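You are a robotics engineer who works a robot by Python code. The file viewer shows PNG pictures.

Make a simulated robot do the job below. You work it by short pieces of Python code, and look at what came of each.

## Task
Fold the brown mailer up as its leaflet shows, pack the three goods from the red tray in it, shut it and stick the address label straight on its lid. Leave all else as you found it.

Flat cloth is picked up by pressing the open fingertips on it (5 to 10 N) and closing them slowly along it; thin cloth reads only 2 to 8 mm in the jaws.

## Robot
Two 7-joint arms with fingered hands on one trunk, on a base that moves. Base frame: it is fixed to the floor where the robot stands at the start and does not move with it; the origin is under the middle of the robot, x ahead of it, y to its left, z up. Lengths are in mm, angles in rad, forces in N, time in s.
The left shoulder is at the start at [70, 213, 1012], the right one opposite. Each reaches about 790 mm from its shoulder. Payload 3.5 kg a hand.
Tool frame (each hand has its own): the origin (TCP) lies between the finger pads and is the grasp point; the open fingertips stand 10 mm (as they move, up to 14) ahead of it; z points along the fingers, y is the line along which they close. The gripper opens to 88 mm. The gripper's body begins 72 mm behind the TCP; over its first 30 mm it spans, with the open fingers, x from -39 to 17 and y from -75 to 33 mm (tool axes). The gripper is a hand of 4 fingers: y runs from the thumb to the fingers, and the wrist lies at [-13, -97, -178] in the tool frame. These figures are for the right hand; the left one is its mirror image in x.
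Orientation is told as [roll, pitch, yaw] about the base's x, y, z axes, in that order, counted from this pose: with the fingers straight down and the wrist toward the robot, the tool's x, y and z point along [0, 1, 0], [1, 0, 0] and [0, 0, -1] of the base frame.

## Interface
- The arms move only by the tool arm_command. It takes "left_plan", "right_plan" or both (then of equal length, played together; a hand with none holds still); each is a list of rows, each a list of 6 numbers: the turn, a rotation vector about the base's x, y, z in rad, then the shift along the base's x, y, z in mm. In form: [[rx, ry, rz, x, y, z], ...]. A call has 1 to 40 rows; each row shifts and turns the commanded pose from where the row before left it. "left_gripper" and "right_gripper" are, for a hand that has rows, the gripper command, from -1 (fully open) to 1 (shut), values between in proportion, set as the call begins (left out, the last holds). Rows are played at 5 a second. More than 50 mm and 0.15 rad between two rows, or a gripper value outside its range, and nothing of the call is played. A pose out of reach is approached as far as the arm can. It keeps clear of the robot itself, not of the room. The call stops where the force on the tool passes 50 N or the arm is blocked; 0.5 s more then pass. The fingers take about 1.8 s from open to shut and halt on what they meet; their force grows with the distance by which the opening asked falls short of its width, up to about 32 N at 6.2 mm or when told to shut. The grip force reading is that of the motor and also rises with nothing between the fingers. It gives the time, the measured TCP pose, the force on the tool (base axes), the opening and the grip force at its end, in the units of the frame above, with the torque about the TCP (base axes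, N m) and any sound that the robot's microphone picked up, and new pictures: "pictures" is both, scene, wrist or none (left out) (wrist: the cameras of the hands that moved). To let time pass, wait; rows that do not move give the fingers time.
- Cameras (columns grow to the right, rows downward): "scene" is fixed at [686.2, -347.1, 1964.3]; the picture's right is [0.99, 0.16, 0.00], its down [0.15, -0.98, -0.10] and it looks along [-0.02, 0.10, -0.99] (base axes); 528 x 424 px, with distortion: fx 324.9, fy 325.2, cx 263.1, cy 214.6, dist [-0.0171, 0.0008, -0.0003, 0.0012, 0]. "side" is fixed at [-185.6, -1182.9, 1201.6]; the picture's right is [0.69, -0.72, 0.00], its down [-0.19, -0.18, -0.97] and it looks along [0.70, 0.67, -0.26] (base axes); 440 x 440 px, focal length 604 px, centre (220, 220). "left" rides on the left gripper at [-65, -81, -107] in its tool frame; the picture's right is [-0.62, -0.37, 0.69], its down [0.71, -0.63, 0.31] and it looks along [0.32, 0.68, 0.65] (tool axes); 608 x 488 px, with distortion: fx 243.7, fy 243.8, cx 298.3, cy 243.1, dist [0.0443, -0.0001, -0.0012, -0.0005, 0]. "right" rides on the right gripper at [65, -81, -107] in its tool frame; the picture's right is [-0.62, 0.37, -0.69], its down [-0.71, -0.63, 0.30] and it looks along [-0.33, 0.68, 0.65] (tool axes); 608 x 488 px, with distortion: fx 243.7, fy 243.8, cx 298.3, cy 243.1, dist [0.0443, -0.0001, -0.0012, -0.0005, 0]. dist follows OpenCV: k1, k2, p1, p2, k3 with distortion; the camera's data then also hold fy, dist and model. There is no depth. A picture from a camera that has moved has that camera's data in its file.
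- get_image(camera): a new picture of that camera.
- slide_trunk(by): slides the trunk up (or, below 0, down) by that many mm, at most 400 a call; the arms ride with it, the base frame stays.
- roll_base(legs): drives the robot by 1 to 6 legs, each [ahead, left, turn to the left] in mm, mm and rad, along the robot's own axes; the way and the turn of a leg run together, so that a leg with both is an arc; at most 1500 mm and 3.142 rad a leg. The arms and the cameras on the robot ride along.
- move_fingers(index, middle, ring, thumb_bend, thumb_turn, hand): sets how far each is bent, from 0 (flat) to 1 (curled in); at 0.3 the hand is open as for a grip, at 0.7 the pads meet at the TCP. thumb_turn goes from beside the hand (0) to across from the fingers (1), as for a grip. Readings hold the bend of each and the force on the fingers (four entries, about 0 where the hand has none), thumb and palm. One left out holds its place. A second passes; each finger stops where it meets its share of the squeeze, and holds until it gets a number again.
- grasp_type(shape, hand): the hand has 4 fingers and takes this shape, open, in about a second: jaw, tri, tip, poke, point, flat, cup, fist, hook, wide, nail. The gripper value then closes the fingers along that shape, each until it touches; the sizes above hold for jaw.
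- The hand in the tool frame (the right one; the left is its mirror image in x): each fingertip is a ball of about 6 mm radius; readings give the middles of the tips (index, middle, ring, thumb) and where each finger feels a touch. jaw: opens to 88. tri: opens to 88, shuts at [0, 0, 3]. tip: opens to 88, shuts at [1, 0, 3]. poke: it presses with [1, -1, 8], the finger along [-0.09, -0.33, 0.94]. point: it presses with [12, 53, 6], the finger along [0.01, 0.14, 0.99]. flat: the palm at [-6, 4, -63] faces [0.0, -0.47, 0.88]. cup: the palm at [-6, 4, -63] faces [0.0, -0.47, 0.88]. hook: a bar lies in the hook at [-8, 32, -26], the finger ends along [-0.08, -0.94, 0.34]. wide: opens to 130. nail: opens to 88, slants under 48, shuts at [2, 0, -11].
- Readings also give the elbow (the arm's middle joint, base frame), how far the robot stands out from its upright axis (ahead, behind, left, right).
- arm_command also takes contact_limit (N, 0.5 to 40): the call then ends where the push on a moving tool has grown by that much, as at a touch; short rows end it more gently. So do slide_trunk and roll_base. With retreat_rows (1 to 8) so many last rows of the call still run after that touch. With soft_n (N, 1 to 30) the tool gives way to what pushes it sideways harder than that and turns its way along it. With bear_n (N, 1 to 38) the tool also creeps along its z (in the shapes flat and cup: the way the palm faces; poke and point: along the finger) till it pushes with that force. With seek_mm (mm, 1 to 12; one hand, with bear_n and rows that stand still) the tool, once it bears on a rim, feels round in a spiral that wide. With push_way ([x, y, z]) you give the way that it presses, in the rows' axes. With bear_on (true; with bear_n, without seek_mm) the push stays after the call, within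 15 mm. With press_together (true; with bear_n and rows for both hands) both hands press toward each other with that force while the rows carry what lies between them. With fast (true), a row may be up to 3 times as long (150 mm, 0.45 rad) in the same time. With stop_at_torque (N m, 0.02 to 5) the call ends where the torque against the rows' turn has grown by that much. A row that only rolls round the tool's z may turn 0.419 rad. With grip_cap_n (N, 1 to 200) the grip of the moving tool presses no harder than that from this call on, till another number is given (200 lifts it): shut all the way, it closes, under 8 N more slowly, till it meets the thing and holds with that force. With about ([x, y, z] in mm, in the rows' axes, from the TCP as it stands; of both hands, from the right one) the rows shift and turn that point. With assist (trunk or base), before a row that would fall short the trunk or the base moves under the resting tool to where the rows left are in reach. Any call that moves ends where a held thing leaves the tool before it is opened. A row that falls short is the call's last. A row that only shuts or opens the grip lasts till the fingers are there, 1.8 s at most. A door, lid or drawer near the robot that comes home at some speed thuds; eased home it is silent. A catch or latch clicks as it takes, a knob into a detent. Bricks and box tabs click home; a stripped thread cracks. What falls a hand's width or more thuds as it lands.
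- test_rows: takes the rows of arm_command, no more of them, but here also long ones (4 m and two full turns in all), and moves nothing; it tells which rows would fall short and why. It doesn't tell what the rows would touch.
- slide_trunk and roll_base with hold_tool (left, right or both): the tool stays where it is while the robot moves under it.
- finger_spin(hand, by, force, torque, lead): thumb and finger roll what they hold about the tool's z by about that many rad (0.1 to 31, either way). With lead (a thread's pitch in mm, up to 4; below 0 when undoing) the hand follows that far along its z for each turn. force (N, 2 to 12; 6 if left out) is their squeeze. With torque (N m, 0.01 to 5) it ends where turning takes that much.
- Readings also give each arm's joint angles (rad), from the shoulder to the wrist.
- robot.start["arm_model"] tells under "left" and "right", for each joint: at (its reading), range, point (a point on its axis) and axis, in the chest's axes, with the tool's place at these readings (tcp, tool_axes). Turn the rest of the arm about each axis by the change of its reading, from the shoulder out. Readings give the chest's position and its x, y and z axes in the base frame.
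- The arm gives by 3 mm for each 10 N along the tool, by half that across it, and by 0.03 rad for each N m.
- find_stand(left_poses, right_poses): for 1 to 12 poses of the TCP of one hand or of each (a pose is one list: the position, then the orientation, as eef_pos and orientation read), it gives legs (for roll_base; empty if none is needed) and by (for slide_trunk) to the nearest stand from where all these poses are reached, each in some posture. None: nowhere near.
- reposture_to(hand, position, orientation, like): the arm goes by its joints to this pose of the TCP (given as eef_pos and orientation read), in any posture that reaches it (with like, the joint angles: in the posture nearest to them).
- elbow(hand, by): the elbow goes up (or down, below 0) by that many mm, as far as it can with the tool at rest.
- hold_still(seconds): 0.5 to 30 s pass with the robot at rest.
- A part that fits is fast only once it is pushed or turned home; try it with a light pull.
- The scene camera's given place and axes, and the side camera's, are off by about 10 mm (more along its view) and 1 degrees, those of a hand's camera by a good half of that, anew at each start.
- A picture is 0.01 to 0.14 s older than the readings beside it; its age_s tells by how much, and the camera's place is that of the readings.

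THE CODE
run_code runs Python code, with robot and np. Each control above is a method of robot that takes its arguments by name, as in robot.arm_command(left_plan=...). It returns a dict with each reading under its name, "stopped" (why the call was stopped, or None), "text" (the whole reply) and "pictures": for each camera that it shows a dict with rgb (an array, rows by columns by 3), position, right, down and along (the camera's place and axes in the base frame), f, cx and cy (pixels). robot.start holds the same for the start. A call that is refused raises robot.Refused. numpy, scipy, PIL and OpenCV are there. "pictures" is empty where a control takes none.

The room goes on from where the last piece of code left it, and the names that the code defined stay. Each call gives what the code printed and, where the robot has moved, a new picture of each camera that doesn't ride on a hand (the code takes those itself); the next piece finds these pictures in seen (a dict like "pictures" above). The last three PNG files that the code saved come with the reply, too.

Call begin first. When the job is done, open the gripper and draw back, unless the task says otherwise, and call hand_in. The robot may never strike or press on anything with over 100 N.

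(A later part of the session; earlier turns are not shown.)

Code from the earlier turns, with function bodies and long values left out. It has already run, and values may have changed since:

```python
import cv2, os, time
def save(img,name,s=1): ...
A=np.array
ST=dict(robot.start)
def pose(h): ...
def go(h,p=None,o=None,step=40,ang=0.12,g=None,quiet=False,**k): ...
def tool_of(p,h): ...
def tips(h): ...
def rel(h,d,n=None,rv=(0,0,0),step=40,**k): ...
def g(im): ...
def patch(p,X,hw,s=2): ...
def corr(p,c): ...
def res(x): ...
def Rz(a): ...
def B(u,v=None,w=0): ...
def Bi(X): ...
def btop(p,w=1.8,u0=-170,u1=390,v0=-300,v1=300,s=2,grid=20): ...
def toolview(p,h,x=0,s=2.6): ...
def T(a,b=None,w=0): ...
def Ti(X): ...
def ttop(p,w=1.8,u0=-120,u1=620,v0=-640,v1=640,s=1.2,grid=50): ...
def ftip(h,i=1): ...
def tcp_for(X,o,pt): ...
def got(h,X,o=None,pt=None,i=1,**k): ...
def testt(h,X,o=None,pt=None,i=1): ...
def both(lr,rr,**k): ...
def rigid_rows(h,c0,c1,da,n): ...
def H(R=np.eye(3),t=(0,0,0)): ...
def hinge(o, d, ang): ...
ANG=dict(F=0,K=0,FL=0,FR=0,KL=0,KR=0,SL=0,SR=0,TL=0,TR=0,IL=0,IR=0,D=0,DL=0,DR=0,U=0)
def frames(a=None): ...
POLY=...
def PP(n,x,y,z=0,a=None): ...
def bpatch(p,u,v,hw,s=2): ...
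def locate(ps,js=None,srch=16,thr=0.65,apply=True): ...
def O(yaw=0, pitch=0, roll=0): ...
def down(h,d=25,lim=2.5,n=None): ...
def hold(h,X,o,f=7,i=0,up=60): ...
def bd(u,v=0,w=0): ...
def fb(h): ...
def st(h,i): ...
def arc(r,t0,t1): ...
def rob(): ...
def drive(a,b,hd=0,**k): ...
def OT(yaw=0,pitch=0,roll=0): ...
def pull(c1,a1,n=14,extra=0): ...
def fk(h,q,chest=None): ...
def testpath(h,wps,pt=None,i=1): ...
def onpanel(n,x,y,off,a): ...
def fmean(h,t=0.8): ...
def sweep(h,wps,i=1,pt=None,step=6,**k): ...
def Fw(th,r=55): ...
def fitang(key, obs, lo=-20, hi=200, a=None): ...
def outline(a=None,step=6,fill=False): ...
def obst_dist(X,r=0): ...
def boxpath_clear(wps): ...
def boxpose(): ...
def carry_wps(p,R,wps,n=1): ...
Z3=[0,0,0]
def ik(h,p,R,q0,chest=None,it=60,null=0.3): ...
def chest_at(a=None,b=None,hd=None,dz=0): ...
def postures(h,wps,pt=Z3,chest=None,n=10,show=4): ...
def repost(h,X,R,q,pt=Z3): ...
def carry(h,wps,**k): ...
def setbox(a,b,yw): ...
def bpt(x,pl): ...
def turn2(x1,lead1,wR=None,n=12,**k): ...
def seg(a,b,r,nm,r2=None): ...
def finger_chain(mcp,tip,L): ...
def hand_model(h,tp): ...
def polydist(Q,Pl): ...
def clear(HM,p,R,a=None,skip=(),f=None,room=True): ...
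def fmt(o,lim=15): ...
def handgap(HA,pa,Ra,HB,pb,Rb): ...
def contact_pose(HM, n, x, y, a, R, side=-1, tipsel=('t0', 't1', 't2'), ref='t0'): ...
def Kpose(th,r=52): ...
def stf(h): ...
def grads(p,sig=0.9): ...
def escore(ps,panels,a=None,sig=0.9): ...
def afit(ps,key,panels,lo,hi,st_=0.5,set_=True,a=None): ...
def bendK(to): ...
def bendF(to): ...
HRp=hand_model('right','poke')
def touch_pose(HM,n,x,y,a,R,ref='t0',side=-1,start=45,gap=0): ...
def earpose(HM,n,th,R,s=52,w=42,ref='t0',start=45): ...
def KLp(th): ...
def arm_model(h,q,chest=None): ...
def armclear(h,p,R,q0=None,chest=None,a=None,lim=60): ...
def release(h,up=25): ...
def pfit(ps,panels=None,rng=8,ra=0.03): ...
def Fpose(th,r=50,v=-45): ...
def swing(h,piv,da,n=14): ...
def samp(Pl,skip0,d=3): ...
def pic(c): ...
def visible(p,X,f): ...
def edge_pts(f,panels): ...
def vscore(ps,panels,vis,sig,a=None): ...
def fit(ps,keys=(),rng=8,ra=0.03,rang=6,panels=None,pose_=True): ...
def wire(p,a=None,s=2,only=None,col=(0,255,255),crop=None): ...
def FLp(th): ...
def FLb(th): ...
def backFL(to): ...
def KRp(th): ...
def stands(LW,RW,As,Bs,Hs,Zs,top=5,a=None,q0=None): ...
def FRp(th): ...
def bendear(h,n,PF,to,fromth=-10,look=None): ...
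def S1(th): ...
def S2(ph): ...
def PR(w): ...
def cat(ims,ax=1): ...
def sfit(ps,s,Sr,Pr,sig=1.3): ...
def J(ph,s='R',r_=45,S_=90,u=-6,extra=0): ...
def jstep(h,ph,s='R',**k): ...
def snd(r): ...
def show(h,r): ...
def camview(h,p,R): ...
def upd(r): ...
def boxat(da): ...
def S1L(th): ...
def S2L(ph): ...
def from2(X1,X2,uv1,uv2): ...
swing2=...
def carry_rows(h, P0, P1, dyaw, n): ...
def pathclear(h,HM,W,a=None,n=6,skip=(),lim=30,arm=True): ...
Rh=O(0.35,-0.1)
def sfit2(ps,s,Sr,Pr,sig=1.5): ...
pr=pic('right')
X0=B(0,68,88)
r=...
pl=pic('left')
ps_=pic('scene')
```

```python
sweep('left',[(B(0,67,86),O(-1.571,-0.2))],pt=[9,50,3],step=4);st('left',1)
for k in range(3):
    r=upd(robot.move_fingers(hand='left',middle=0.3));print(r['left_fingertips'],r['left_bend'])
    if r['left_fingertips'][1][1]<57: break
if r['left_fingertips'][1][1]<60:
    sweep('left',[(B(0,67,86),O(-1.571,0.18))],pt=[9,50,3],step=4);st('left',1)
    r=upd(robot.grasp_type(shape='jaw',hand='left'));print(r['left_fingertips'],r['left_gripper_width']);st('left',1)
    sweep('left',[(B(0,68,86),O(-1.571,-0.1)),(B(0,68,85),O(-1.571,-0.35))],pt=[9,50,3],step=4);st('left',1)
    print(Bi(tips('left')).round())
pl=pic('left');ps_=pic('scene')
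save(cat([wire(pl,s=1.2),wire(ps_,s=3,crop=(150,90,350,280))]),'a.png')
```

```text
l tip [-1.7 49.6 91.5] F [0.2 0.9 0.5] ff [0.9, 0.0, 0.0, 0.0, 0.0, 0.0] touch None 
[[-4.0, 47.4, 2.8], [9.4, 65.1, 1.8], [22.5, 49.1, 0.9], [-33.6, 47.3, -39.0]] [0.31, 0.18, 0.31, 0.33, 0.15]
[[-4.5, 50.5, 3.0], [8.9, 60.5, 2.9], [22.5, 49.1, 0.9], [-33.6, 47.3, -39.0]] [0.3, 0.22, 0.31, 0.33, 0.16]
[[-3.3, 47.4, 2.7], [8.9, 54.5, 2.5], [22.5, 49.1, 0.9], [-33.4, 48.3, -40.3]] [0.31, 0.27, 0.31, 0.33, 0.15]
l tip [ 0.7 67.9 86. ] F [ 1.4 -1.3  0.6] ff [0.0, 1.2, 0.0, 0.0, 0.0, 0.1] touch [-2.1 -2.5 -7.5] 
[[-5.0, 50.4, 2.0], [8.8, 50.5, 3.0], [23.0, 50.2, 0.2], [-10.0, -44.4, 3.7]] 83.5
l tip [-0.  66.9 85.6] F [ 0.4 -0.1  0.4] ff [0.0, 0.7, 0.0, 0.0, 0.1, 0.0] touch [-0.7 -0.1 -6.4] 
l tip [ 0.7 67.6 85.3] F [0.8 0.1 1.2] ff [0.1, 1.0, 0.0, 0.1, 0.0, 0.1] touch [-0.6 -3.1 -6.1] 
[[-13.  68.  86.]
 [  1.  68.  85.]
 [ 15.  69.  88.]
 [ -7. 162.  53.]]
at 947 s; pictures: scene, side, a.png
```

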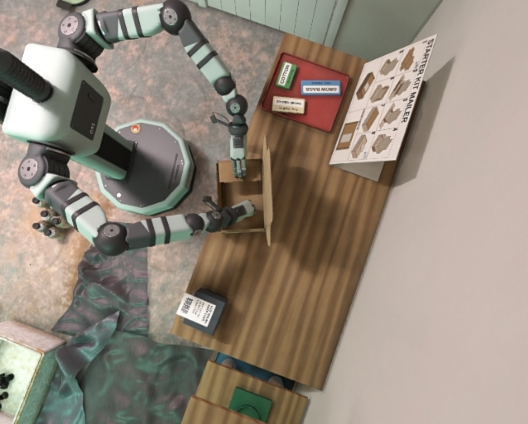

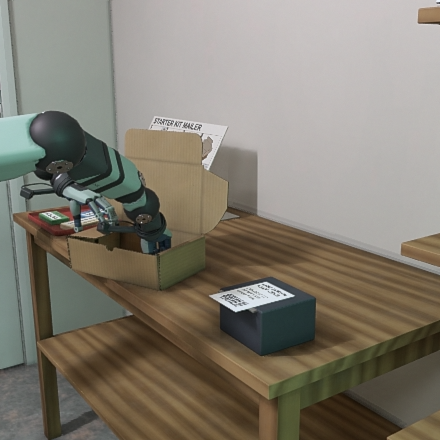

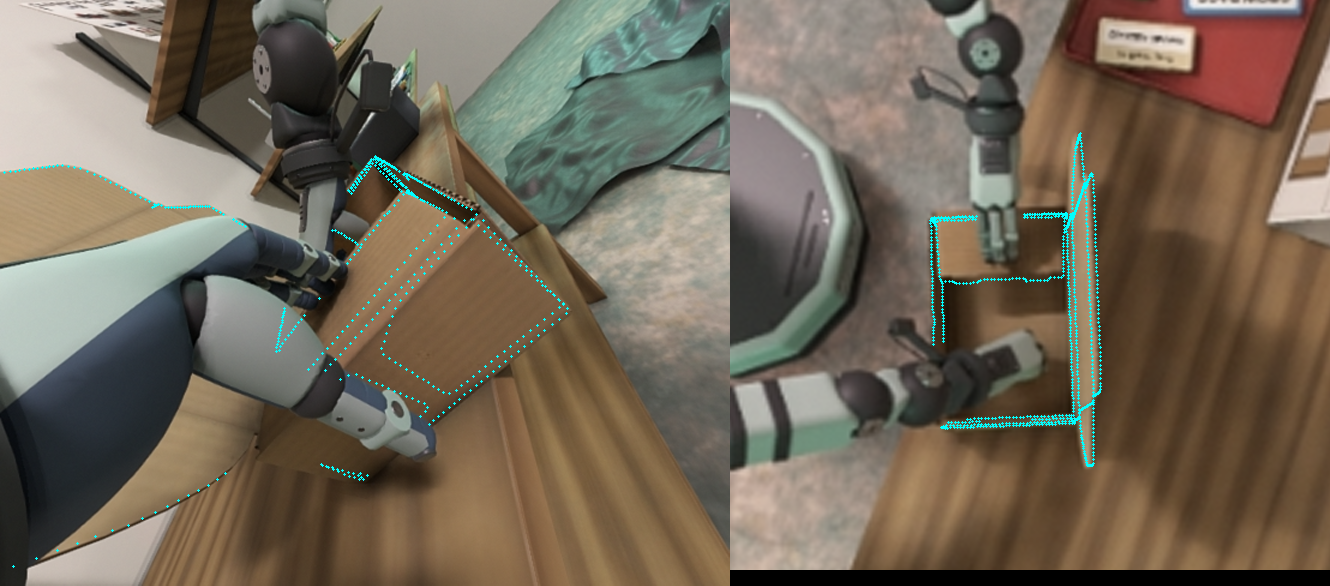

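```python
for ph in (92,105,120,135,150,161):
    r=jstep('left',ph,'L',u=-3)
    if r['stopped'] or np.abs(fb('left')).max()>10: break
ANG.update(SL=90,TL=ph/2,IL=ph/2)
pl=pic('left');pr=pic('right');ps_=pic('scene')
save(cat([wire(pl,s=1.2),wire(pr,s=1.2)]),'a.png');st('right',0)
```

```text
92 want d 61 w 36.6 gf 0.7 tips [[6.0, 81.0, 81.0], [-5.0, 130.0, 64.0]] F [-0.2  3.   0.3] ff [0.0, 0.9, 0.0, 0.0, 2.1, 0.0] None []
105 want d 60 w 49.4 gf 11.8 tips [[8.0, 69.0, 75.0], [-3.0, 130.0, 59.0]] F [-0.4  1.5  1.3] ff [1.1, 0.4, 0.0, 0.0, 2.5, 0.0] None []
120 want d 57 w 42.0 gf 2.4 tips [[8.0, 77.0, 63.0], [-2.0, 131.0, 52.0]] F [0.1 0.1 1.2] ff [1.5, 0.5, 0.0, 0.0, 2.8, 0.0] None []
135 want d 51 w 37.1 gf 1.3 tips [[7.0, 80.0, 52.0], [-3.0, 129.0, 45.0]] F [1.2 2.1 3.9] ff [2.0, 0.2, 0.5, 0.0, 2.6, 0.1] None []
150 want d 43 w 29.5 gf 1.0 tips [[5.0, 87.0, 39.0], [-2.0, 130.0, 39.0]] F [0.6 0.1 3.6] ff [1.3, 0.0, 0.7, 0.0, 1.2, 0.1] None []
161 want d 36 w 21.1 gf 2.0 tips [[4.0, 95.0, 35.0], [-4.0, 129.0, 36.0]] F [ 1.  -1.2  2.9] ff [2.7, 0.8, 0.7, 0.0, 2.3, 0.0] None []
r tip [  4.4 -37.3  11.1] F [-0.2  1.1 21.9] ff [21.9, 0.0, 0.1, 0.1, 0.1, 0.0] touch [ 1.   3.5 -8.4]
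at 957 s; pictures: scene, side, a.png
```

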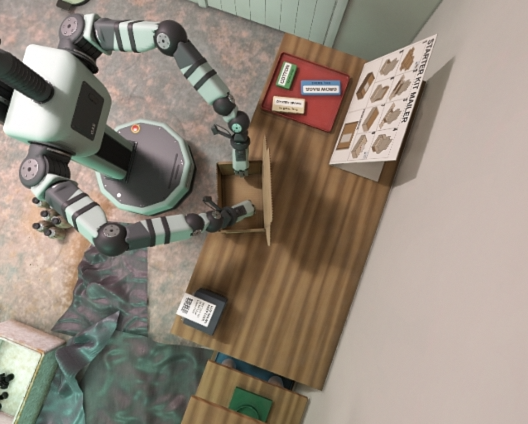

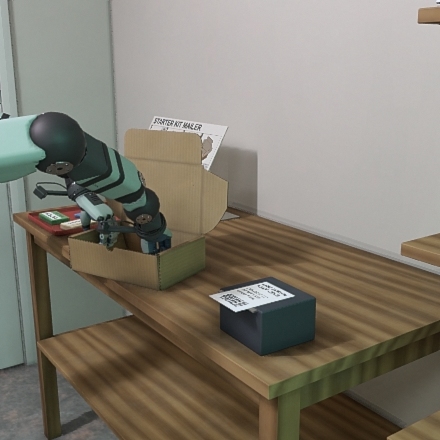

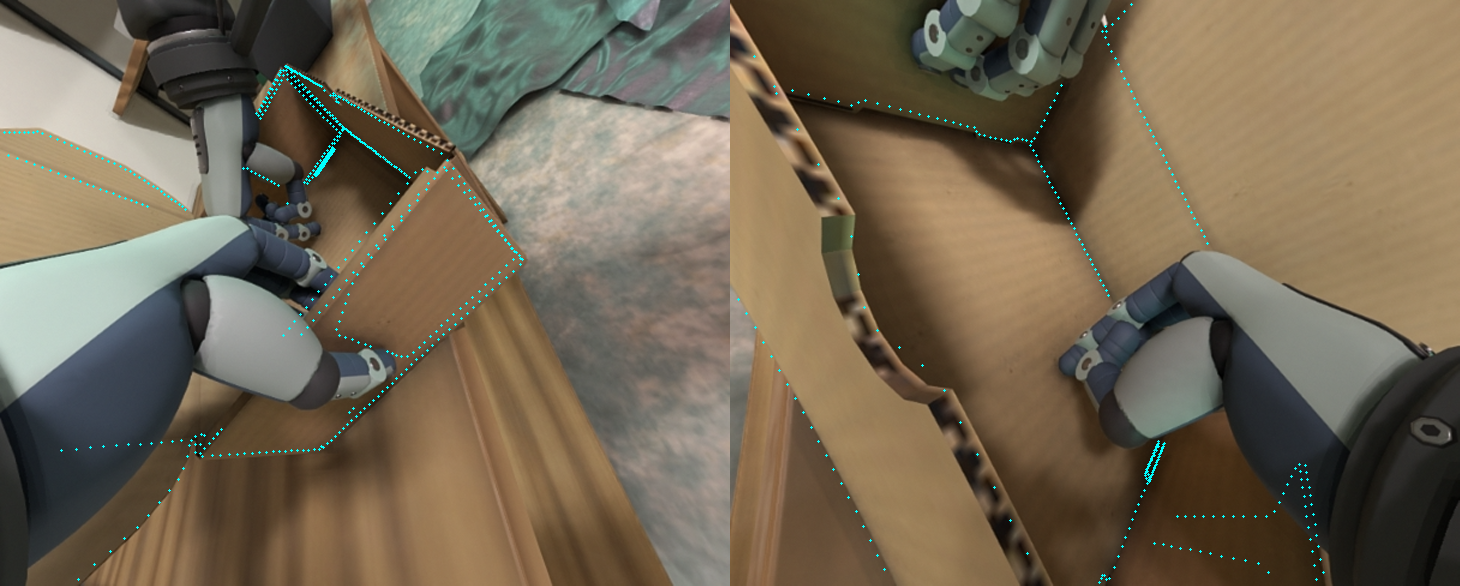

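```python
def neutral(h,n=2,lim=1.5):
    for k in range(n):
        F=A(ST[h+'_mean force'] if h+'_mean force' in ST else ST[h+'_force'],float)
        r=fmean(h,0.5);F=A(r[h+'_force'],float)
        if np.abs(F).max()<lim: break
        r=rel(h,np.clip(F*A([0.4,0.4,0.45]),-3,3),n=3)
    return r
for g,cap,dv in((0.7,15,2),(0.8,22,2),(0.9,28,2),(1.0,200,1)):
    r=rel('left',bd(0,dv,1),n=5,left_gripper=g,grip_cap_n=cap);show('left',r)
    r=neutral('left');show('left',r)
pr=pic('right');save(cv2.resize(pr['rgb'][0:200,0:330],None,fx=4,fy=4,interpolation=cv2.INTER_CUBIC),'a.png')
```

```text
w 18.9 gf 14.9 tips [[5.0, 99.0, 34.0], [-5.0, 128.0, 35.0]] F [ 1.7 -3.5  2.4] ff [9.1, 4.2, 1.6, 0.0, 11.3, 0.1] None []
w 17.6 gf 14.9 tips [[8.0, 99.0, 35.0], [-2.0, 128.0, 36.0]] F [-1.4  0.9 -0.1] ff [7.3, 3.4, 0.7, 0.0, 12.2, 0.1] None []
w 14.6 gf 22.3 tips [[5.0, 103.0, 36.0], [-4.0, 129.0, 36.0]] F [ 1.1 -3.7 -0.2] ff [12.1, 5.3, 1.4, 0.0, 15.7, 0.1] None []
w 13.3 gf 22.2 tips [[5.0, 104.0, 37.0], [-4.0, 128.0, 37.0]] F [-1.1  2.7 -0.9] ff [10.3, 3.5, 0.2, 0.1, 17.4, 0.1] None []
w 7.3 gf 16.9 tips [[6.0, 110.0, 39.0], [-2.0, 126.0, 39.0]] F [-0.6  2.4 -2. ] ff [7.8, 2.2, 0.1, 0.1, 12.7, 0.0] None []
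w 6.8 gf 10.3 tips [[6.0, 110.0, 39.0], [-4.0, 128.0, 37.0]] F [ 0.2 -0.7  0.1] ff [2.6, 1.5, 1.0, 0.1, 4.4, 0.0] None []
   >> HEARD click, click t 972.2
w 3.7 gf 32.3 tips [[3.0, 111.0, 38.0], [-5.0, 127.0, 38.0]] F [ 1.9 -0.5  0.3] ff [15.3, 9.5, 4.1, 0.0, 28.4, 0.0] None ['heard: click, click']
w 2.9 gf 32.0 tips [[7.0, 111.0, 40.0], [-4.0, 127.0, 38.0]] F [-0.3  0.5  0.1] ff [15.2, 8.2, 5.1, 0.1, 28.9, 0.1] None []
at 975 s; pictures: scene, side, a.png
```

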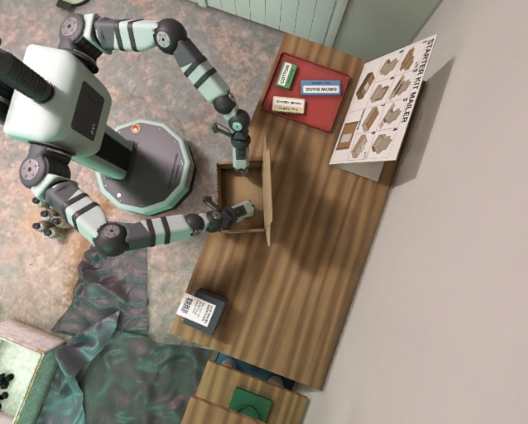

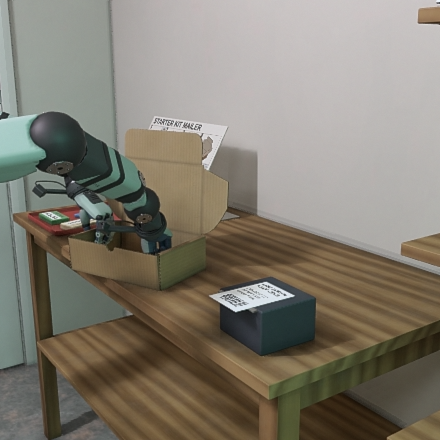

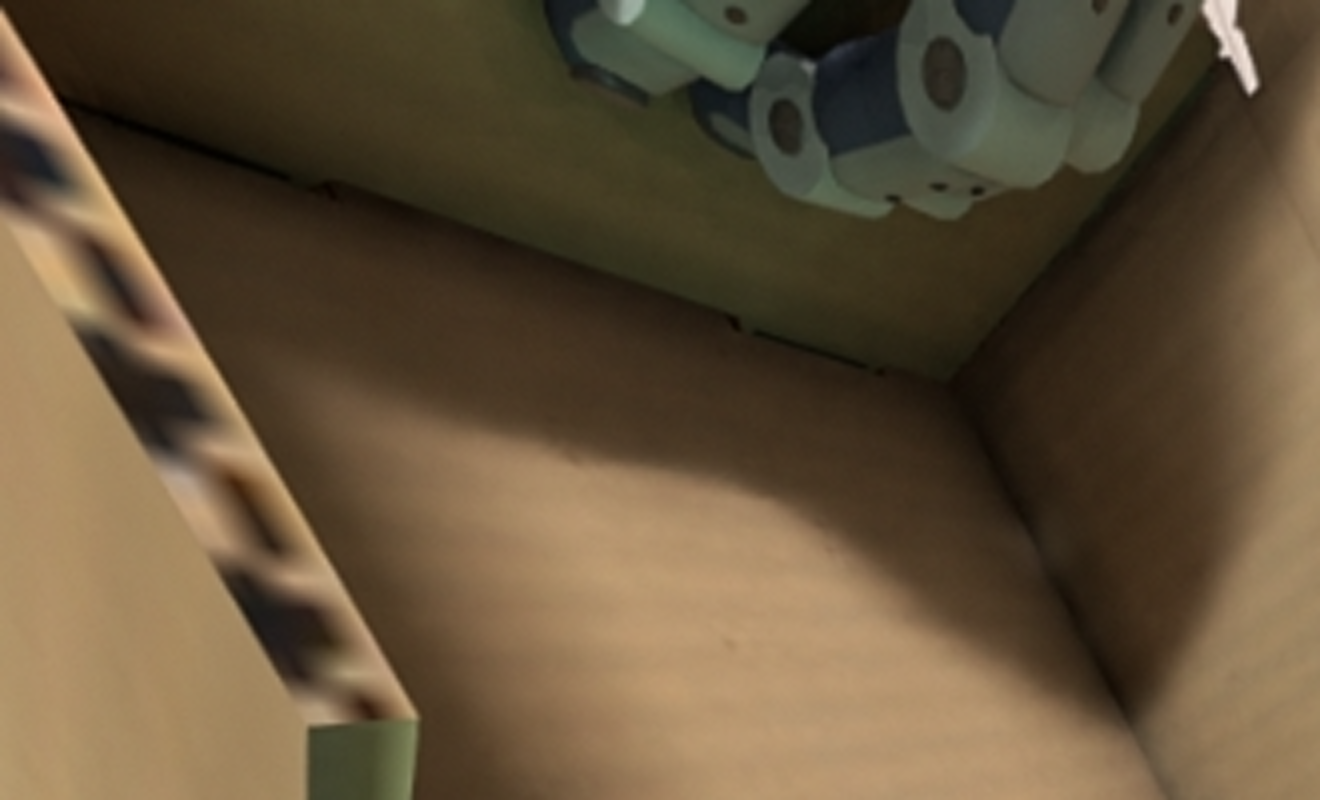

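```python
r=rel('left',[0,0,0],n=6,left_gripper=0.72);show('left',r)
r=rel('left',[0,0,0],n=6,left_gripper=0.4);show('left',r)
ANG.update(SL=90,TL=90,IL=90,FL=90,KL=90)
pr=pic('right');save(cv2.resize(pr['rgb'][0:200,0:330],None,fx=4,fy=4,interpolation=cv2.INTER_CUBIC),'a.png')
r=rel('left',[0,0,0],n=6,left_gripper=1,grip_cap_n=10);show('left',r)
rel('right',bd(-3,0,8),n=5);rel('right',bd(-3,0,10),n=4);stf('left');rel('right',[0,0,100],n=5)
pl=pic('left');pr=pic('right');ps_=pic('scene');fit([pl,pr,ps_],['F','K'],rng=6,ra=0.03,rang=4)
save(cat([wire(pl,s=1.2),wire(pr,s=1.2)]),'b.png')
print(POLY['DL'],POLY['U'],POLY['D'])
```

```text
>> HEARD click, click t 977.9
w 11.8 gf 0.1 tips [[6.0, 107.0, 36.0], [-4.0, 130.0, 37.0]] F [-0.8  0.  -0.6] ff [0.1, 0.1, 0.0, 0.1, 0.3, 0.0] None ['heard: click, click']
w 26.4 gf 0.0 tips [[6.0, 98.0, 36.0], [-3.0, 138.0, 38.0]] F [ 0.7 -0.3 -0.5] ff [0.0, 0.1, 0.0, 0.0, 0.0, 0.0] None []
w 3.5 gf 9.9 tips [[7.0, 112.0, 36.0], [-4.0, 129.0, 38.0]] F [-0.4 -1.4  0.7] ff [4.9, 3.6, 2.1, 0.0, 9.6, 0.0] None []
l F [-1.6  0.3  1.7] ff [4.5, 3.7, 1.7, 0.0, 10.3, 0.0]
shift [ 2.67   0.465 -0.004] pose [ 72.902 -63.074   0.383] {'F': 85.3, 'K': 85.8} score 226.7
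[[   0.   -2.]
 [  15.   -5.]
 [  30.  -17.]
 [  48.  -40.]
 [  63.  -68.]
 [  63. -123.]
 [   0. -145.]] [(0, -106), (50, -106), (63, -101), (68, -88), (68, 88), (63, 101), (50, 106), (0, 106)] [(0, -112), (152.5, -112), (152.5, 112), (0, 112)]
at 986 s; pictures: scene, side, a.png, b.png
```

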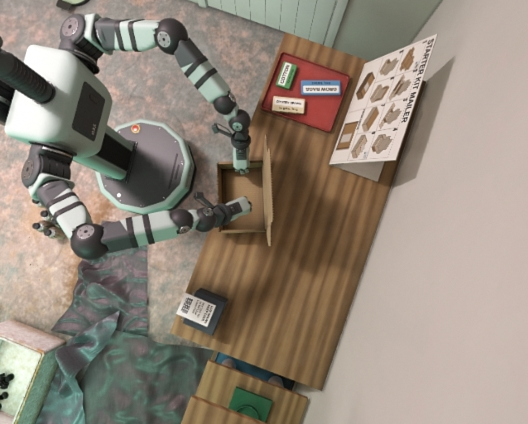

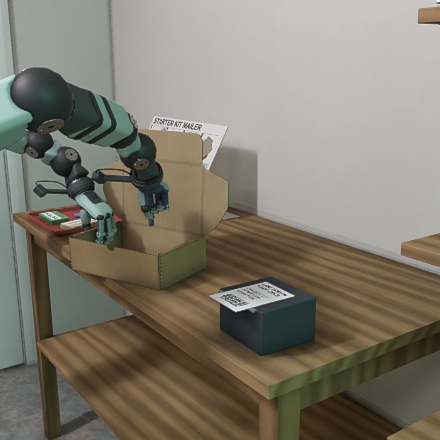

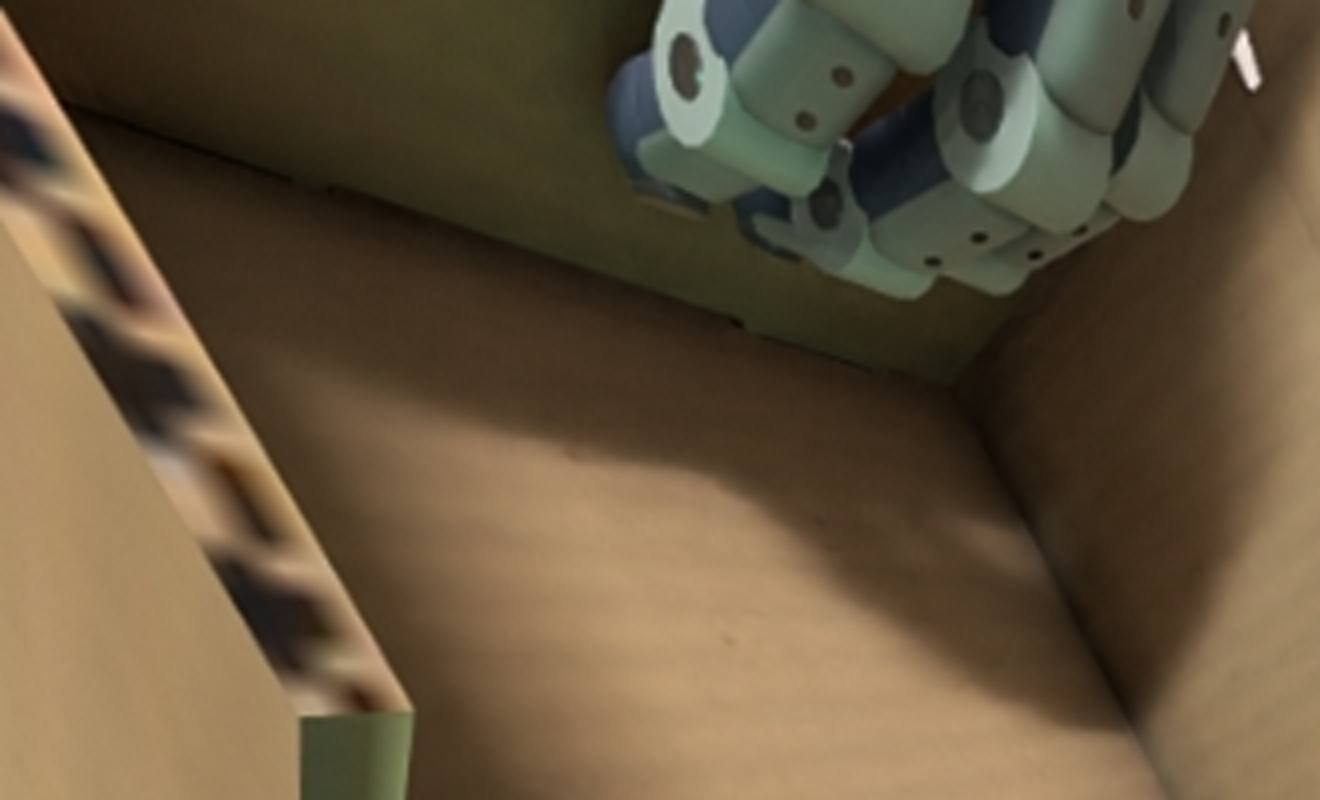

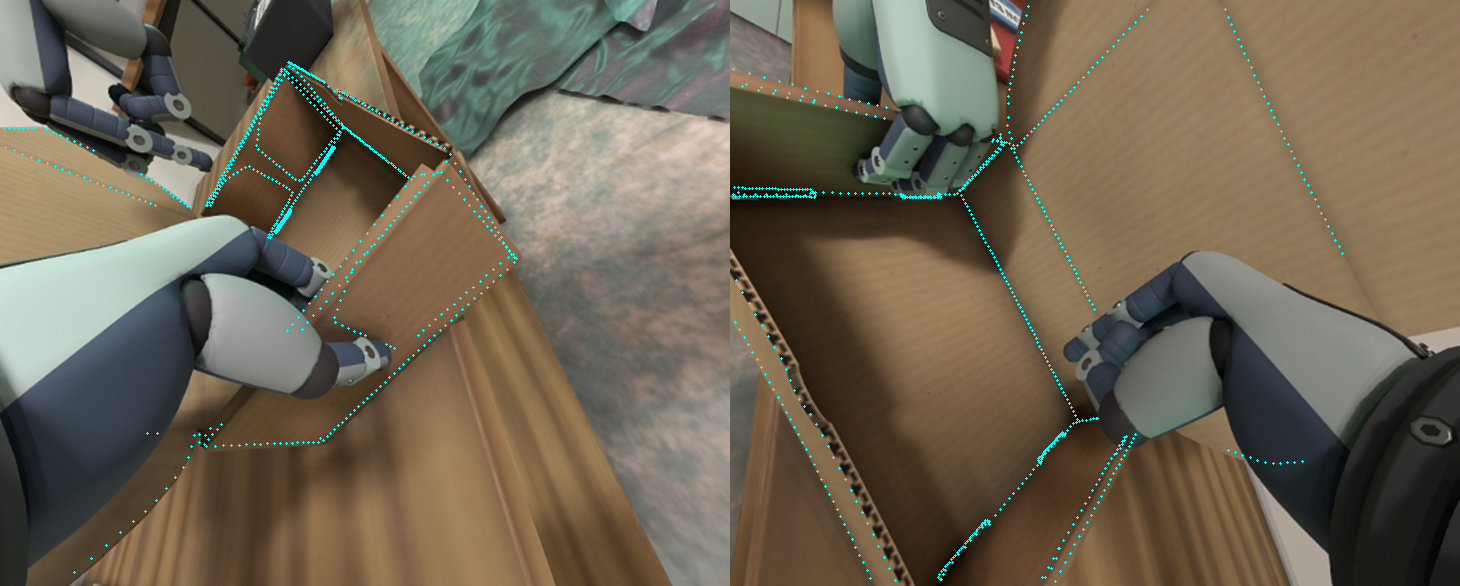

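```python
go('right',B(-60,-90,190),Rh,quiet=True)
pv=B(0,-120,0)
rows=rigid_rows('left',pv,pv,-0.385,14)
print(robot.test_rows(left_plan=[list(map(float,x)) for x in rows])['text'][:200])
r=swing2('left',pv,-0.385,-0.3,n=14);stf('left');print(r['stopped'])
ps_=pic('scene');pl=pic('left');pr=pic('right');fit([ps_,pl,pr],[],rng=14,ra=0.14);fit([ps_,pl,pr],[],rng=5,ra=0.03)
save(cat([wire(pl,s=1.2),wire(ps_,s=3,crop=(150,90,350,280))]),'a.png')
```

```text
left hand would fall short: row 8, 9, 10, 11, 12, 13, 14 (row 8: the arm is stretched; short by 5.0 mm and 0.017 rad; no clear posture reaches the last pose from here; it does with the base 200.0 mm a
l F [ 0.5  0.1 -0.1] ff [4.5, 3.8, 1.3, 0.0, 9.6, 0.0]
None
shift [-4.69   1.75   0.301] pose [113.297 -52.611   0.3  ] {} score 235.1
shift [ 0.312  2.725 -0.004] pose [112.791 -49.916   0.295] {} score 239.8
at 990 s; pictures: scene, side, a.png
```

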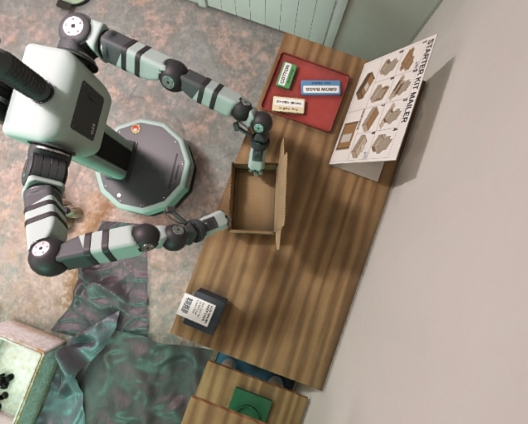

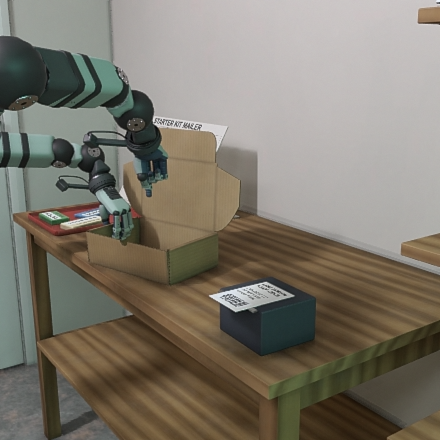

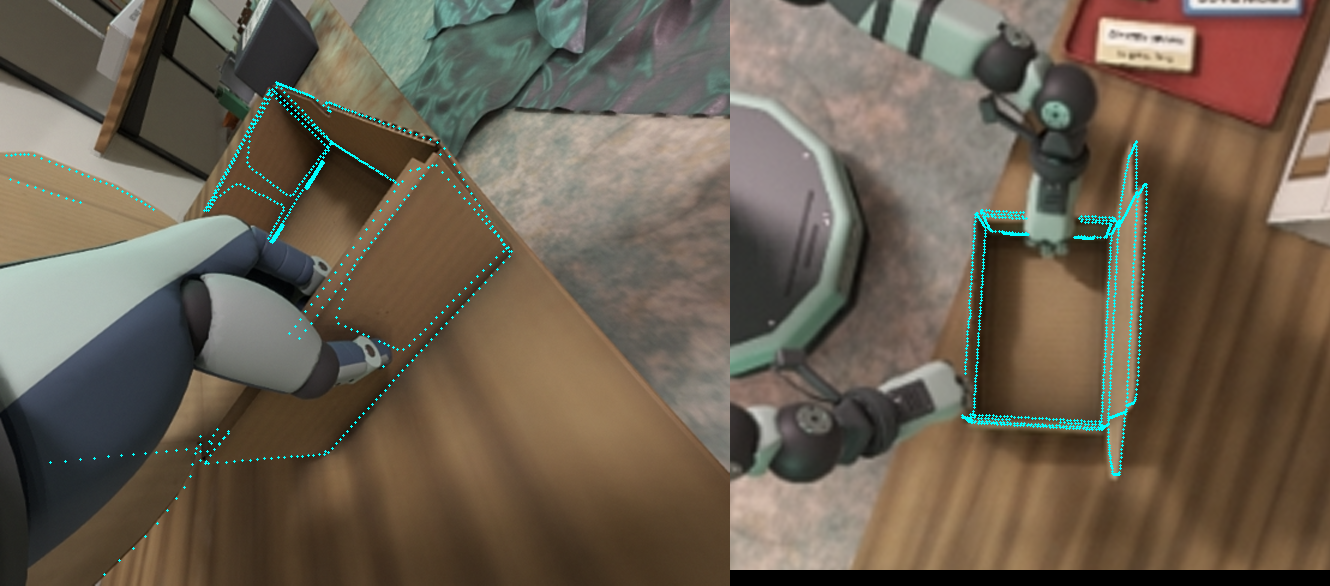

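```python
print(Bi(tips('left')).round(),ST['left_joint angles'])
r=rel('left',[0,0,0],n=6,left_gripper=0.35);show('left',r)
go('left',pose('left')[0]+A([-6,2,45]),pose('left')[1],step=10,quiet=True);stf('left')
go('left',B(-40,140,170),O(-1.2,-0.1),step=20,quiet=True)
upd(robot.grasp_type(shape='jaw',hand='right'));rel('right',[0,0,0],n=2,right_gripper=0.35)
ps_=pic('scene');pl=pic('left');pr=pic('right');fit([ps_,pl,pr],['F','K'],rng=5,ra=0.03,rang=3)
bp0=boxpose().copy()
LW=[(B(-10,119,42),O(-1.571,-0.1))];RW=[(B(-10,-119,42),O(1.4,-0.1))]
setbox(110,-30,0);LW+=[(B(-10,119,42),O(-1.4,-0.1))];RW+=[(B(-10,-119,42),O(1.571,-0.1))]
setbox(*bp0)
out=stands(LW,RW,[-460,-420,-380],[-40,0],[0,0.1],[0,60],top=6)
```

```text
[[-10. 108.  38.]
 [  5. 108.  37.]
 [ 20. 108.  41.]
 [ -4. 126.  40.]] [1.58, -0.129, 0.639, 0.297, -0.002, -1.161, -1.401]
w 27.8 gf 0.1 tips [[4.0, 94.0, 36.0], [-2.0, 135.0, 37.0]] F [ 0.2  0.3 -0.1] ff [0.1, 0.1, 0.1, 0.0, 0.0, 0.1] None []
l F [-0.  -0.1  0.1] ff [0.0, 0.1, 0.1, 0.1, 0.0, 0.0]
shift [ 1.2   -2.525  0.007] pose [114.675 -51.982   0.303] {'F': 85.4, 'K': 85.8} score 252.6
0.69 (-460, 0, 0, 0, {'left': np.float64(0.8), 'right': np.float64(0.73)}, 41) {'left': array([ 2.1,  0.4,  0.5,  1.6, -0.1, -0.4, -1.4]), 'right': array([ 1.7,  0.4,  0.5,  0.8, -0.3, -1.2, -1.6])}
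0.69 (-460, -40, 0, 0, {'left': np.float64(0.86), 'right': np.float64(0.7)}, 41) {'left': array([ 2.1,  0.5,  0.5,  1.7, -0.1, -0.4, -1.4]), 'right': array([ 1.8,  0.3,  0.6,  0.8, -0.3, -1.2, -1.5])}
0.69 (-460, -40, 0.1, 0, {'left': np.float64(0.73), 'right': np.float64(0.85)}, 41) {'left': array([ 2. ,  0.3,  0.6,  1.5, -0.1, -0.5, -1.4]), 'right': array([ 1.9,  0.5,  0.5,  1. , -0.3, -1.1, -1.6])}
0.69 (-420, 0, 0.1, 0, {'left': np.float64(0.74), 'right': np.float64(0.79)}, 41) {'left': array([ 2.1,  0.3,  0.6,  1.7, -0. , -0.3, -1.4]), 'right': array([ 2. ,  0.6,  0.3,  1.3, -0.3, -1. , -1.7])}
0.69 (-460, -40, 0.1, 60, {'left': np.float64(0.7), 'right': np.float64(0.83)}, 41) {'left': array([ 1.9,  0.3,  0.5,  1.5, -0.2, -0.4, -1.4]), 'right': array([ 1.7,  0.4,  0.5,  0.9, -0.4, -1. , -1.6])}
0.69 (-420, 0, 0, 60, {'left': np.float64(0.75), 'right': np.float64(0.81)}, 41) {'left': array([ 2. ,  0.4,  0.5,  1.8, -0.1, -0.2, -1.4]), 'right': array([ 1.8,  0.4,  0.4,  1. , -0.4, -1. , -1.7])}
at 998 s; pictures: scene, side
```

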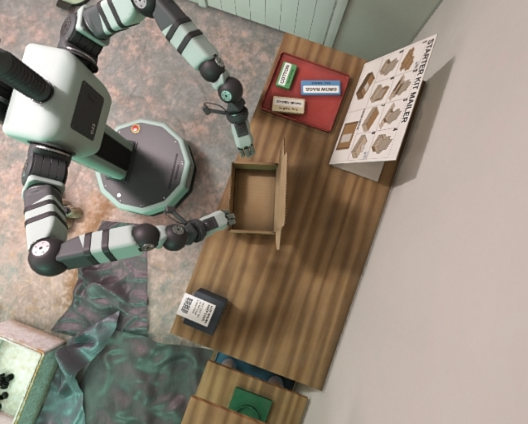

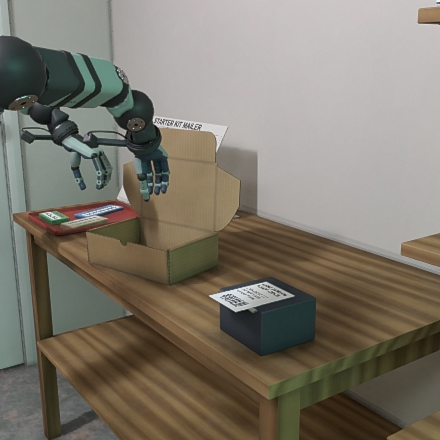

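```python
Wl=[(T(-70,170,190),OT(-0.9,-0.1))];Wr=[(T(-50,-170,190),OT(1.0,-0.1))]
if testpath('left',Wl,pt=Z3) and testpath('right',Wr,pt=Z3):
    sweep('left',Wl,pt=Z3,step=30);sweep('right',Wr,pt=Z3,step=30)
    drive(-445,-25,0.0)
    upd(robot.slide_trunk(by=30))
    print(Bi(pose('left')[0]),Bi(pose('right')[0]))
    ps_=pic('scene');pl=pic('left');pr=pic('right');fit([ps_,pl,pr],['F','K'],rng=5,ra=0.03,rang=3)
    save(cat([wire(pl,s=1.2),wire(pr,s=1.2)]),'a.png')
    Wl=[(B(-25,125,150),O(-1.571,-0.05)),(B(-10,119,100),O(-1.571,-0.05)),(B(-10,119,45),O(-1.571,-0.05))]
    Wr=[(B(-25,-125,150),O(1.45,-0.05)),(B(-10,-119,100),O(1.45,-0.05)),(B(-10,-119,45),O(1.45,-0.05))]
    pathclear('left',hand_model('left',ST['left_fingertips']),Wl);pathclear('right',hand_model('right',ST['right_fingertips']),Wr)
    testpath('left',Wl,pt=Z3);testpath('right',Wr,pt=Z3)
```

```text
left every row is in reach
right every row is in reach
robot (array([-448.7,  -35.1]), np.float64(-0.001)) None
[ -6.339 140.959 219.9  ] [-132.755 -173.407  218.2  ]
shift [ 0.488  0.538 -0.005] pose [114.98  -51.323   0.297] {'F': 86.1, 'K': 86.9} score 272.7
0 [-25. 125. 150.]  | err 0 m 0.52
1 [-10. 119. 100.] SL:19(t3) TL:19(t3) IL:22(t1) FL:30(t3) | err 0 m 0.72
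2 [-10. 119.  45.] SL:9(t3) TL:9(t3) IL:10(t1) FL:12(t3) KL:15(t2) | err 0 m 0.8
0 [ -25. -125.  150.]  | err 0 m 0.51
1 [ -10. -119.  100.] SR:21(t3) TR:21(t3) IR:23(t1) | err 0 m 0.74
2 [ -10. -119.   45.] SR:9(t3) IR:9(t2) TR:10(t3) FR:13(t3) KR:13(t2) | err 0 m 0.71
left every row is in reach
right every row is in reach
at 1004 s; pictures: scene, side, a.png
```

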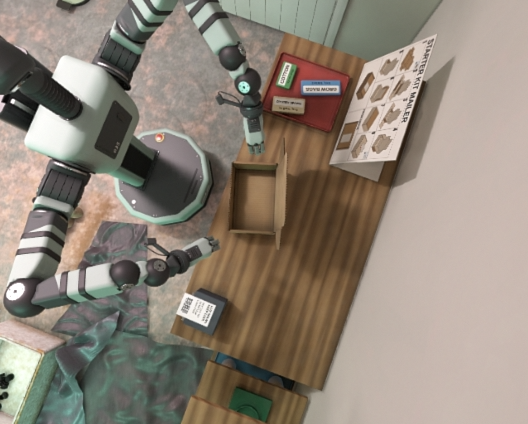

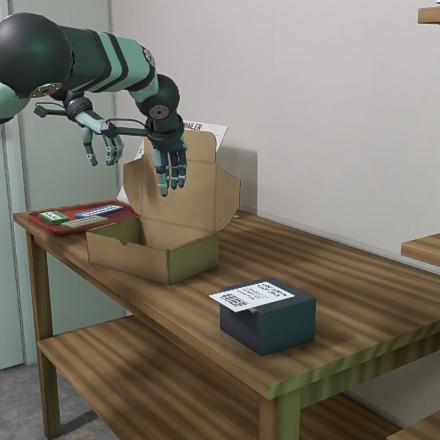

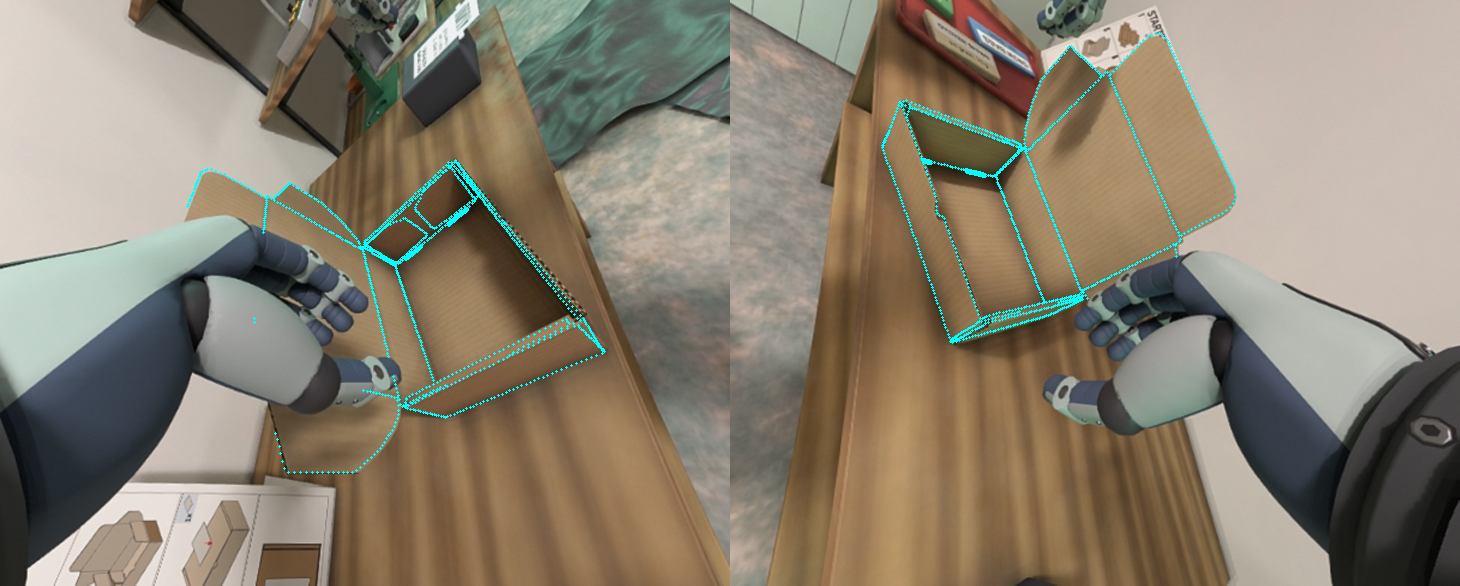

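```python
sweep('left',Wl,pt=Z3,step=20);sweep('right',Wr,pt=Z3,step=20);stf('left');stf('right')
z=[[0.]*6]*7
r=upd(robot.arm_command(left_plan=z,right_plan=z,left_gripper=1,right_gripper=1,grip_cap_n=5));show('left',r);show('right',r)
P0=boxpose().copy();P1=A([115,-25,0.0])
lr=carry_rows('left',P0,P1,-0.22,12);rr=carry_rows('right',P0,P1,-0.2,12)
t=robot.test_rows(left_plan=lr,right_plan=rr)['text'];print(t[:200])
if 'every' in t[:30]:
    r=both(lr,rr);stf('left');stf('right');setbox(*P1)
    r=upd(robot.arm_command(left_plan=z[:5],right_plan=z[:5],left_gripper=0.3,right_gripper=0.3))
    both([[0,0,0,*bd(-3,0,20)]]*5,[[0,0,0,*bd(-3,0,20)]]*5)
    ps_=pic('scene');pl=pic('left');pr=pic('right');fit([ps_,pl,pr],['F','K'],rng=6,ra=0.04,rang=3)
    save(cat([wire(pl,s=1.2),wire(pr,s=1.2)]),'a.png')
    save(cat([cv2.resize(p['rgb'],None,fx=1.3,fy=1.3,interpolation=cv2.INTER_CUBIC) for p in(pl,pr)]),'b.png')
```

```text
l F [ 0.3 -0.  -0.7] ff [0.0, 0.0, 0.0, 0.0, 0.0, 0.0]
r F [-0.1  0.8  0.7] ff [0.0, 0.0, 0.0, 0.0, 0.0, 0.0]
w 3.1 gf 4.7 tips [[-1.0, 112.0, 42.0], [-11.0, 129.0, 42.0]] F [-0.  -1.5  0.8] ff [2.6, 2.9, 2.1, 0.1, 6.3, 0.0] None []
w 7.4 gf 5.1 tips [[-0.0, -110.0, 41.0], [-12.0, -129.0, 42.0]] F [ 0.2  2.  -0.4] ff [2.4, 1.9, 1.2, 0.0, 4.1, 0.0] None []
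every row is in reach
left fingertips at the last pose, as now bent (base frame): [[653.0, -47.0, 802.0], [668.0, -49.0, 801.0], [681.0, -50.0, 804.0], [660.0, -30.0, 801.0]]
right fingertips at the l
l F [-0.9 -1.2  2. ] ff [1.8, 3.0, 3.4, 0.0, 6.2, 0.1]
r F [ 1.4  1.4 -0.3] ff [3.1, 2.3, 0.4, 0.0, 3.3, 0.1]
shift [0.18 1.95 0.01] pose [115.18 -23.05   0.01] {'F': 86.7, 'K': 86.9} score 264.9
at 1021 s; pictures: scene, side, a.png, b.png
```

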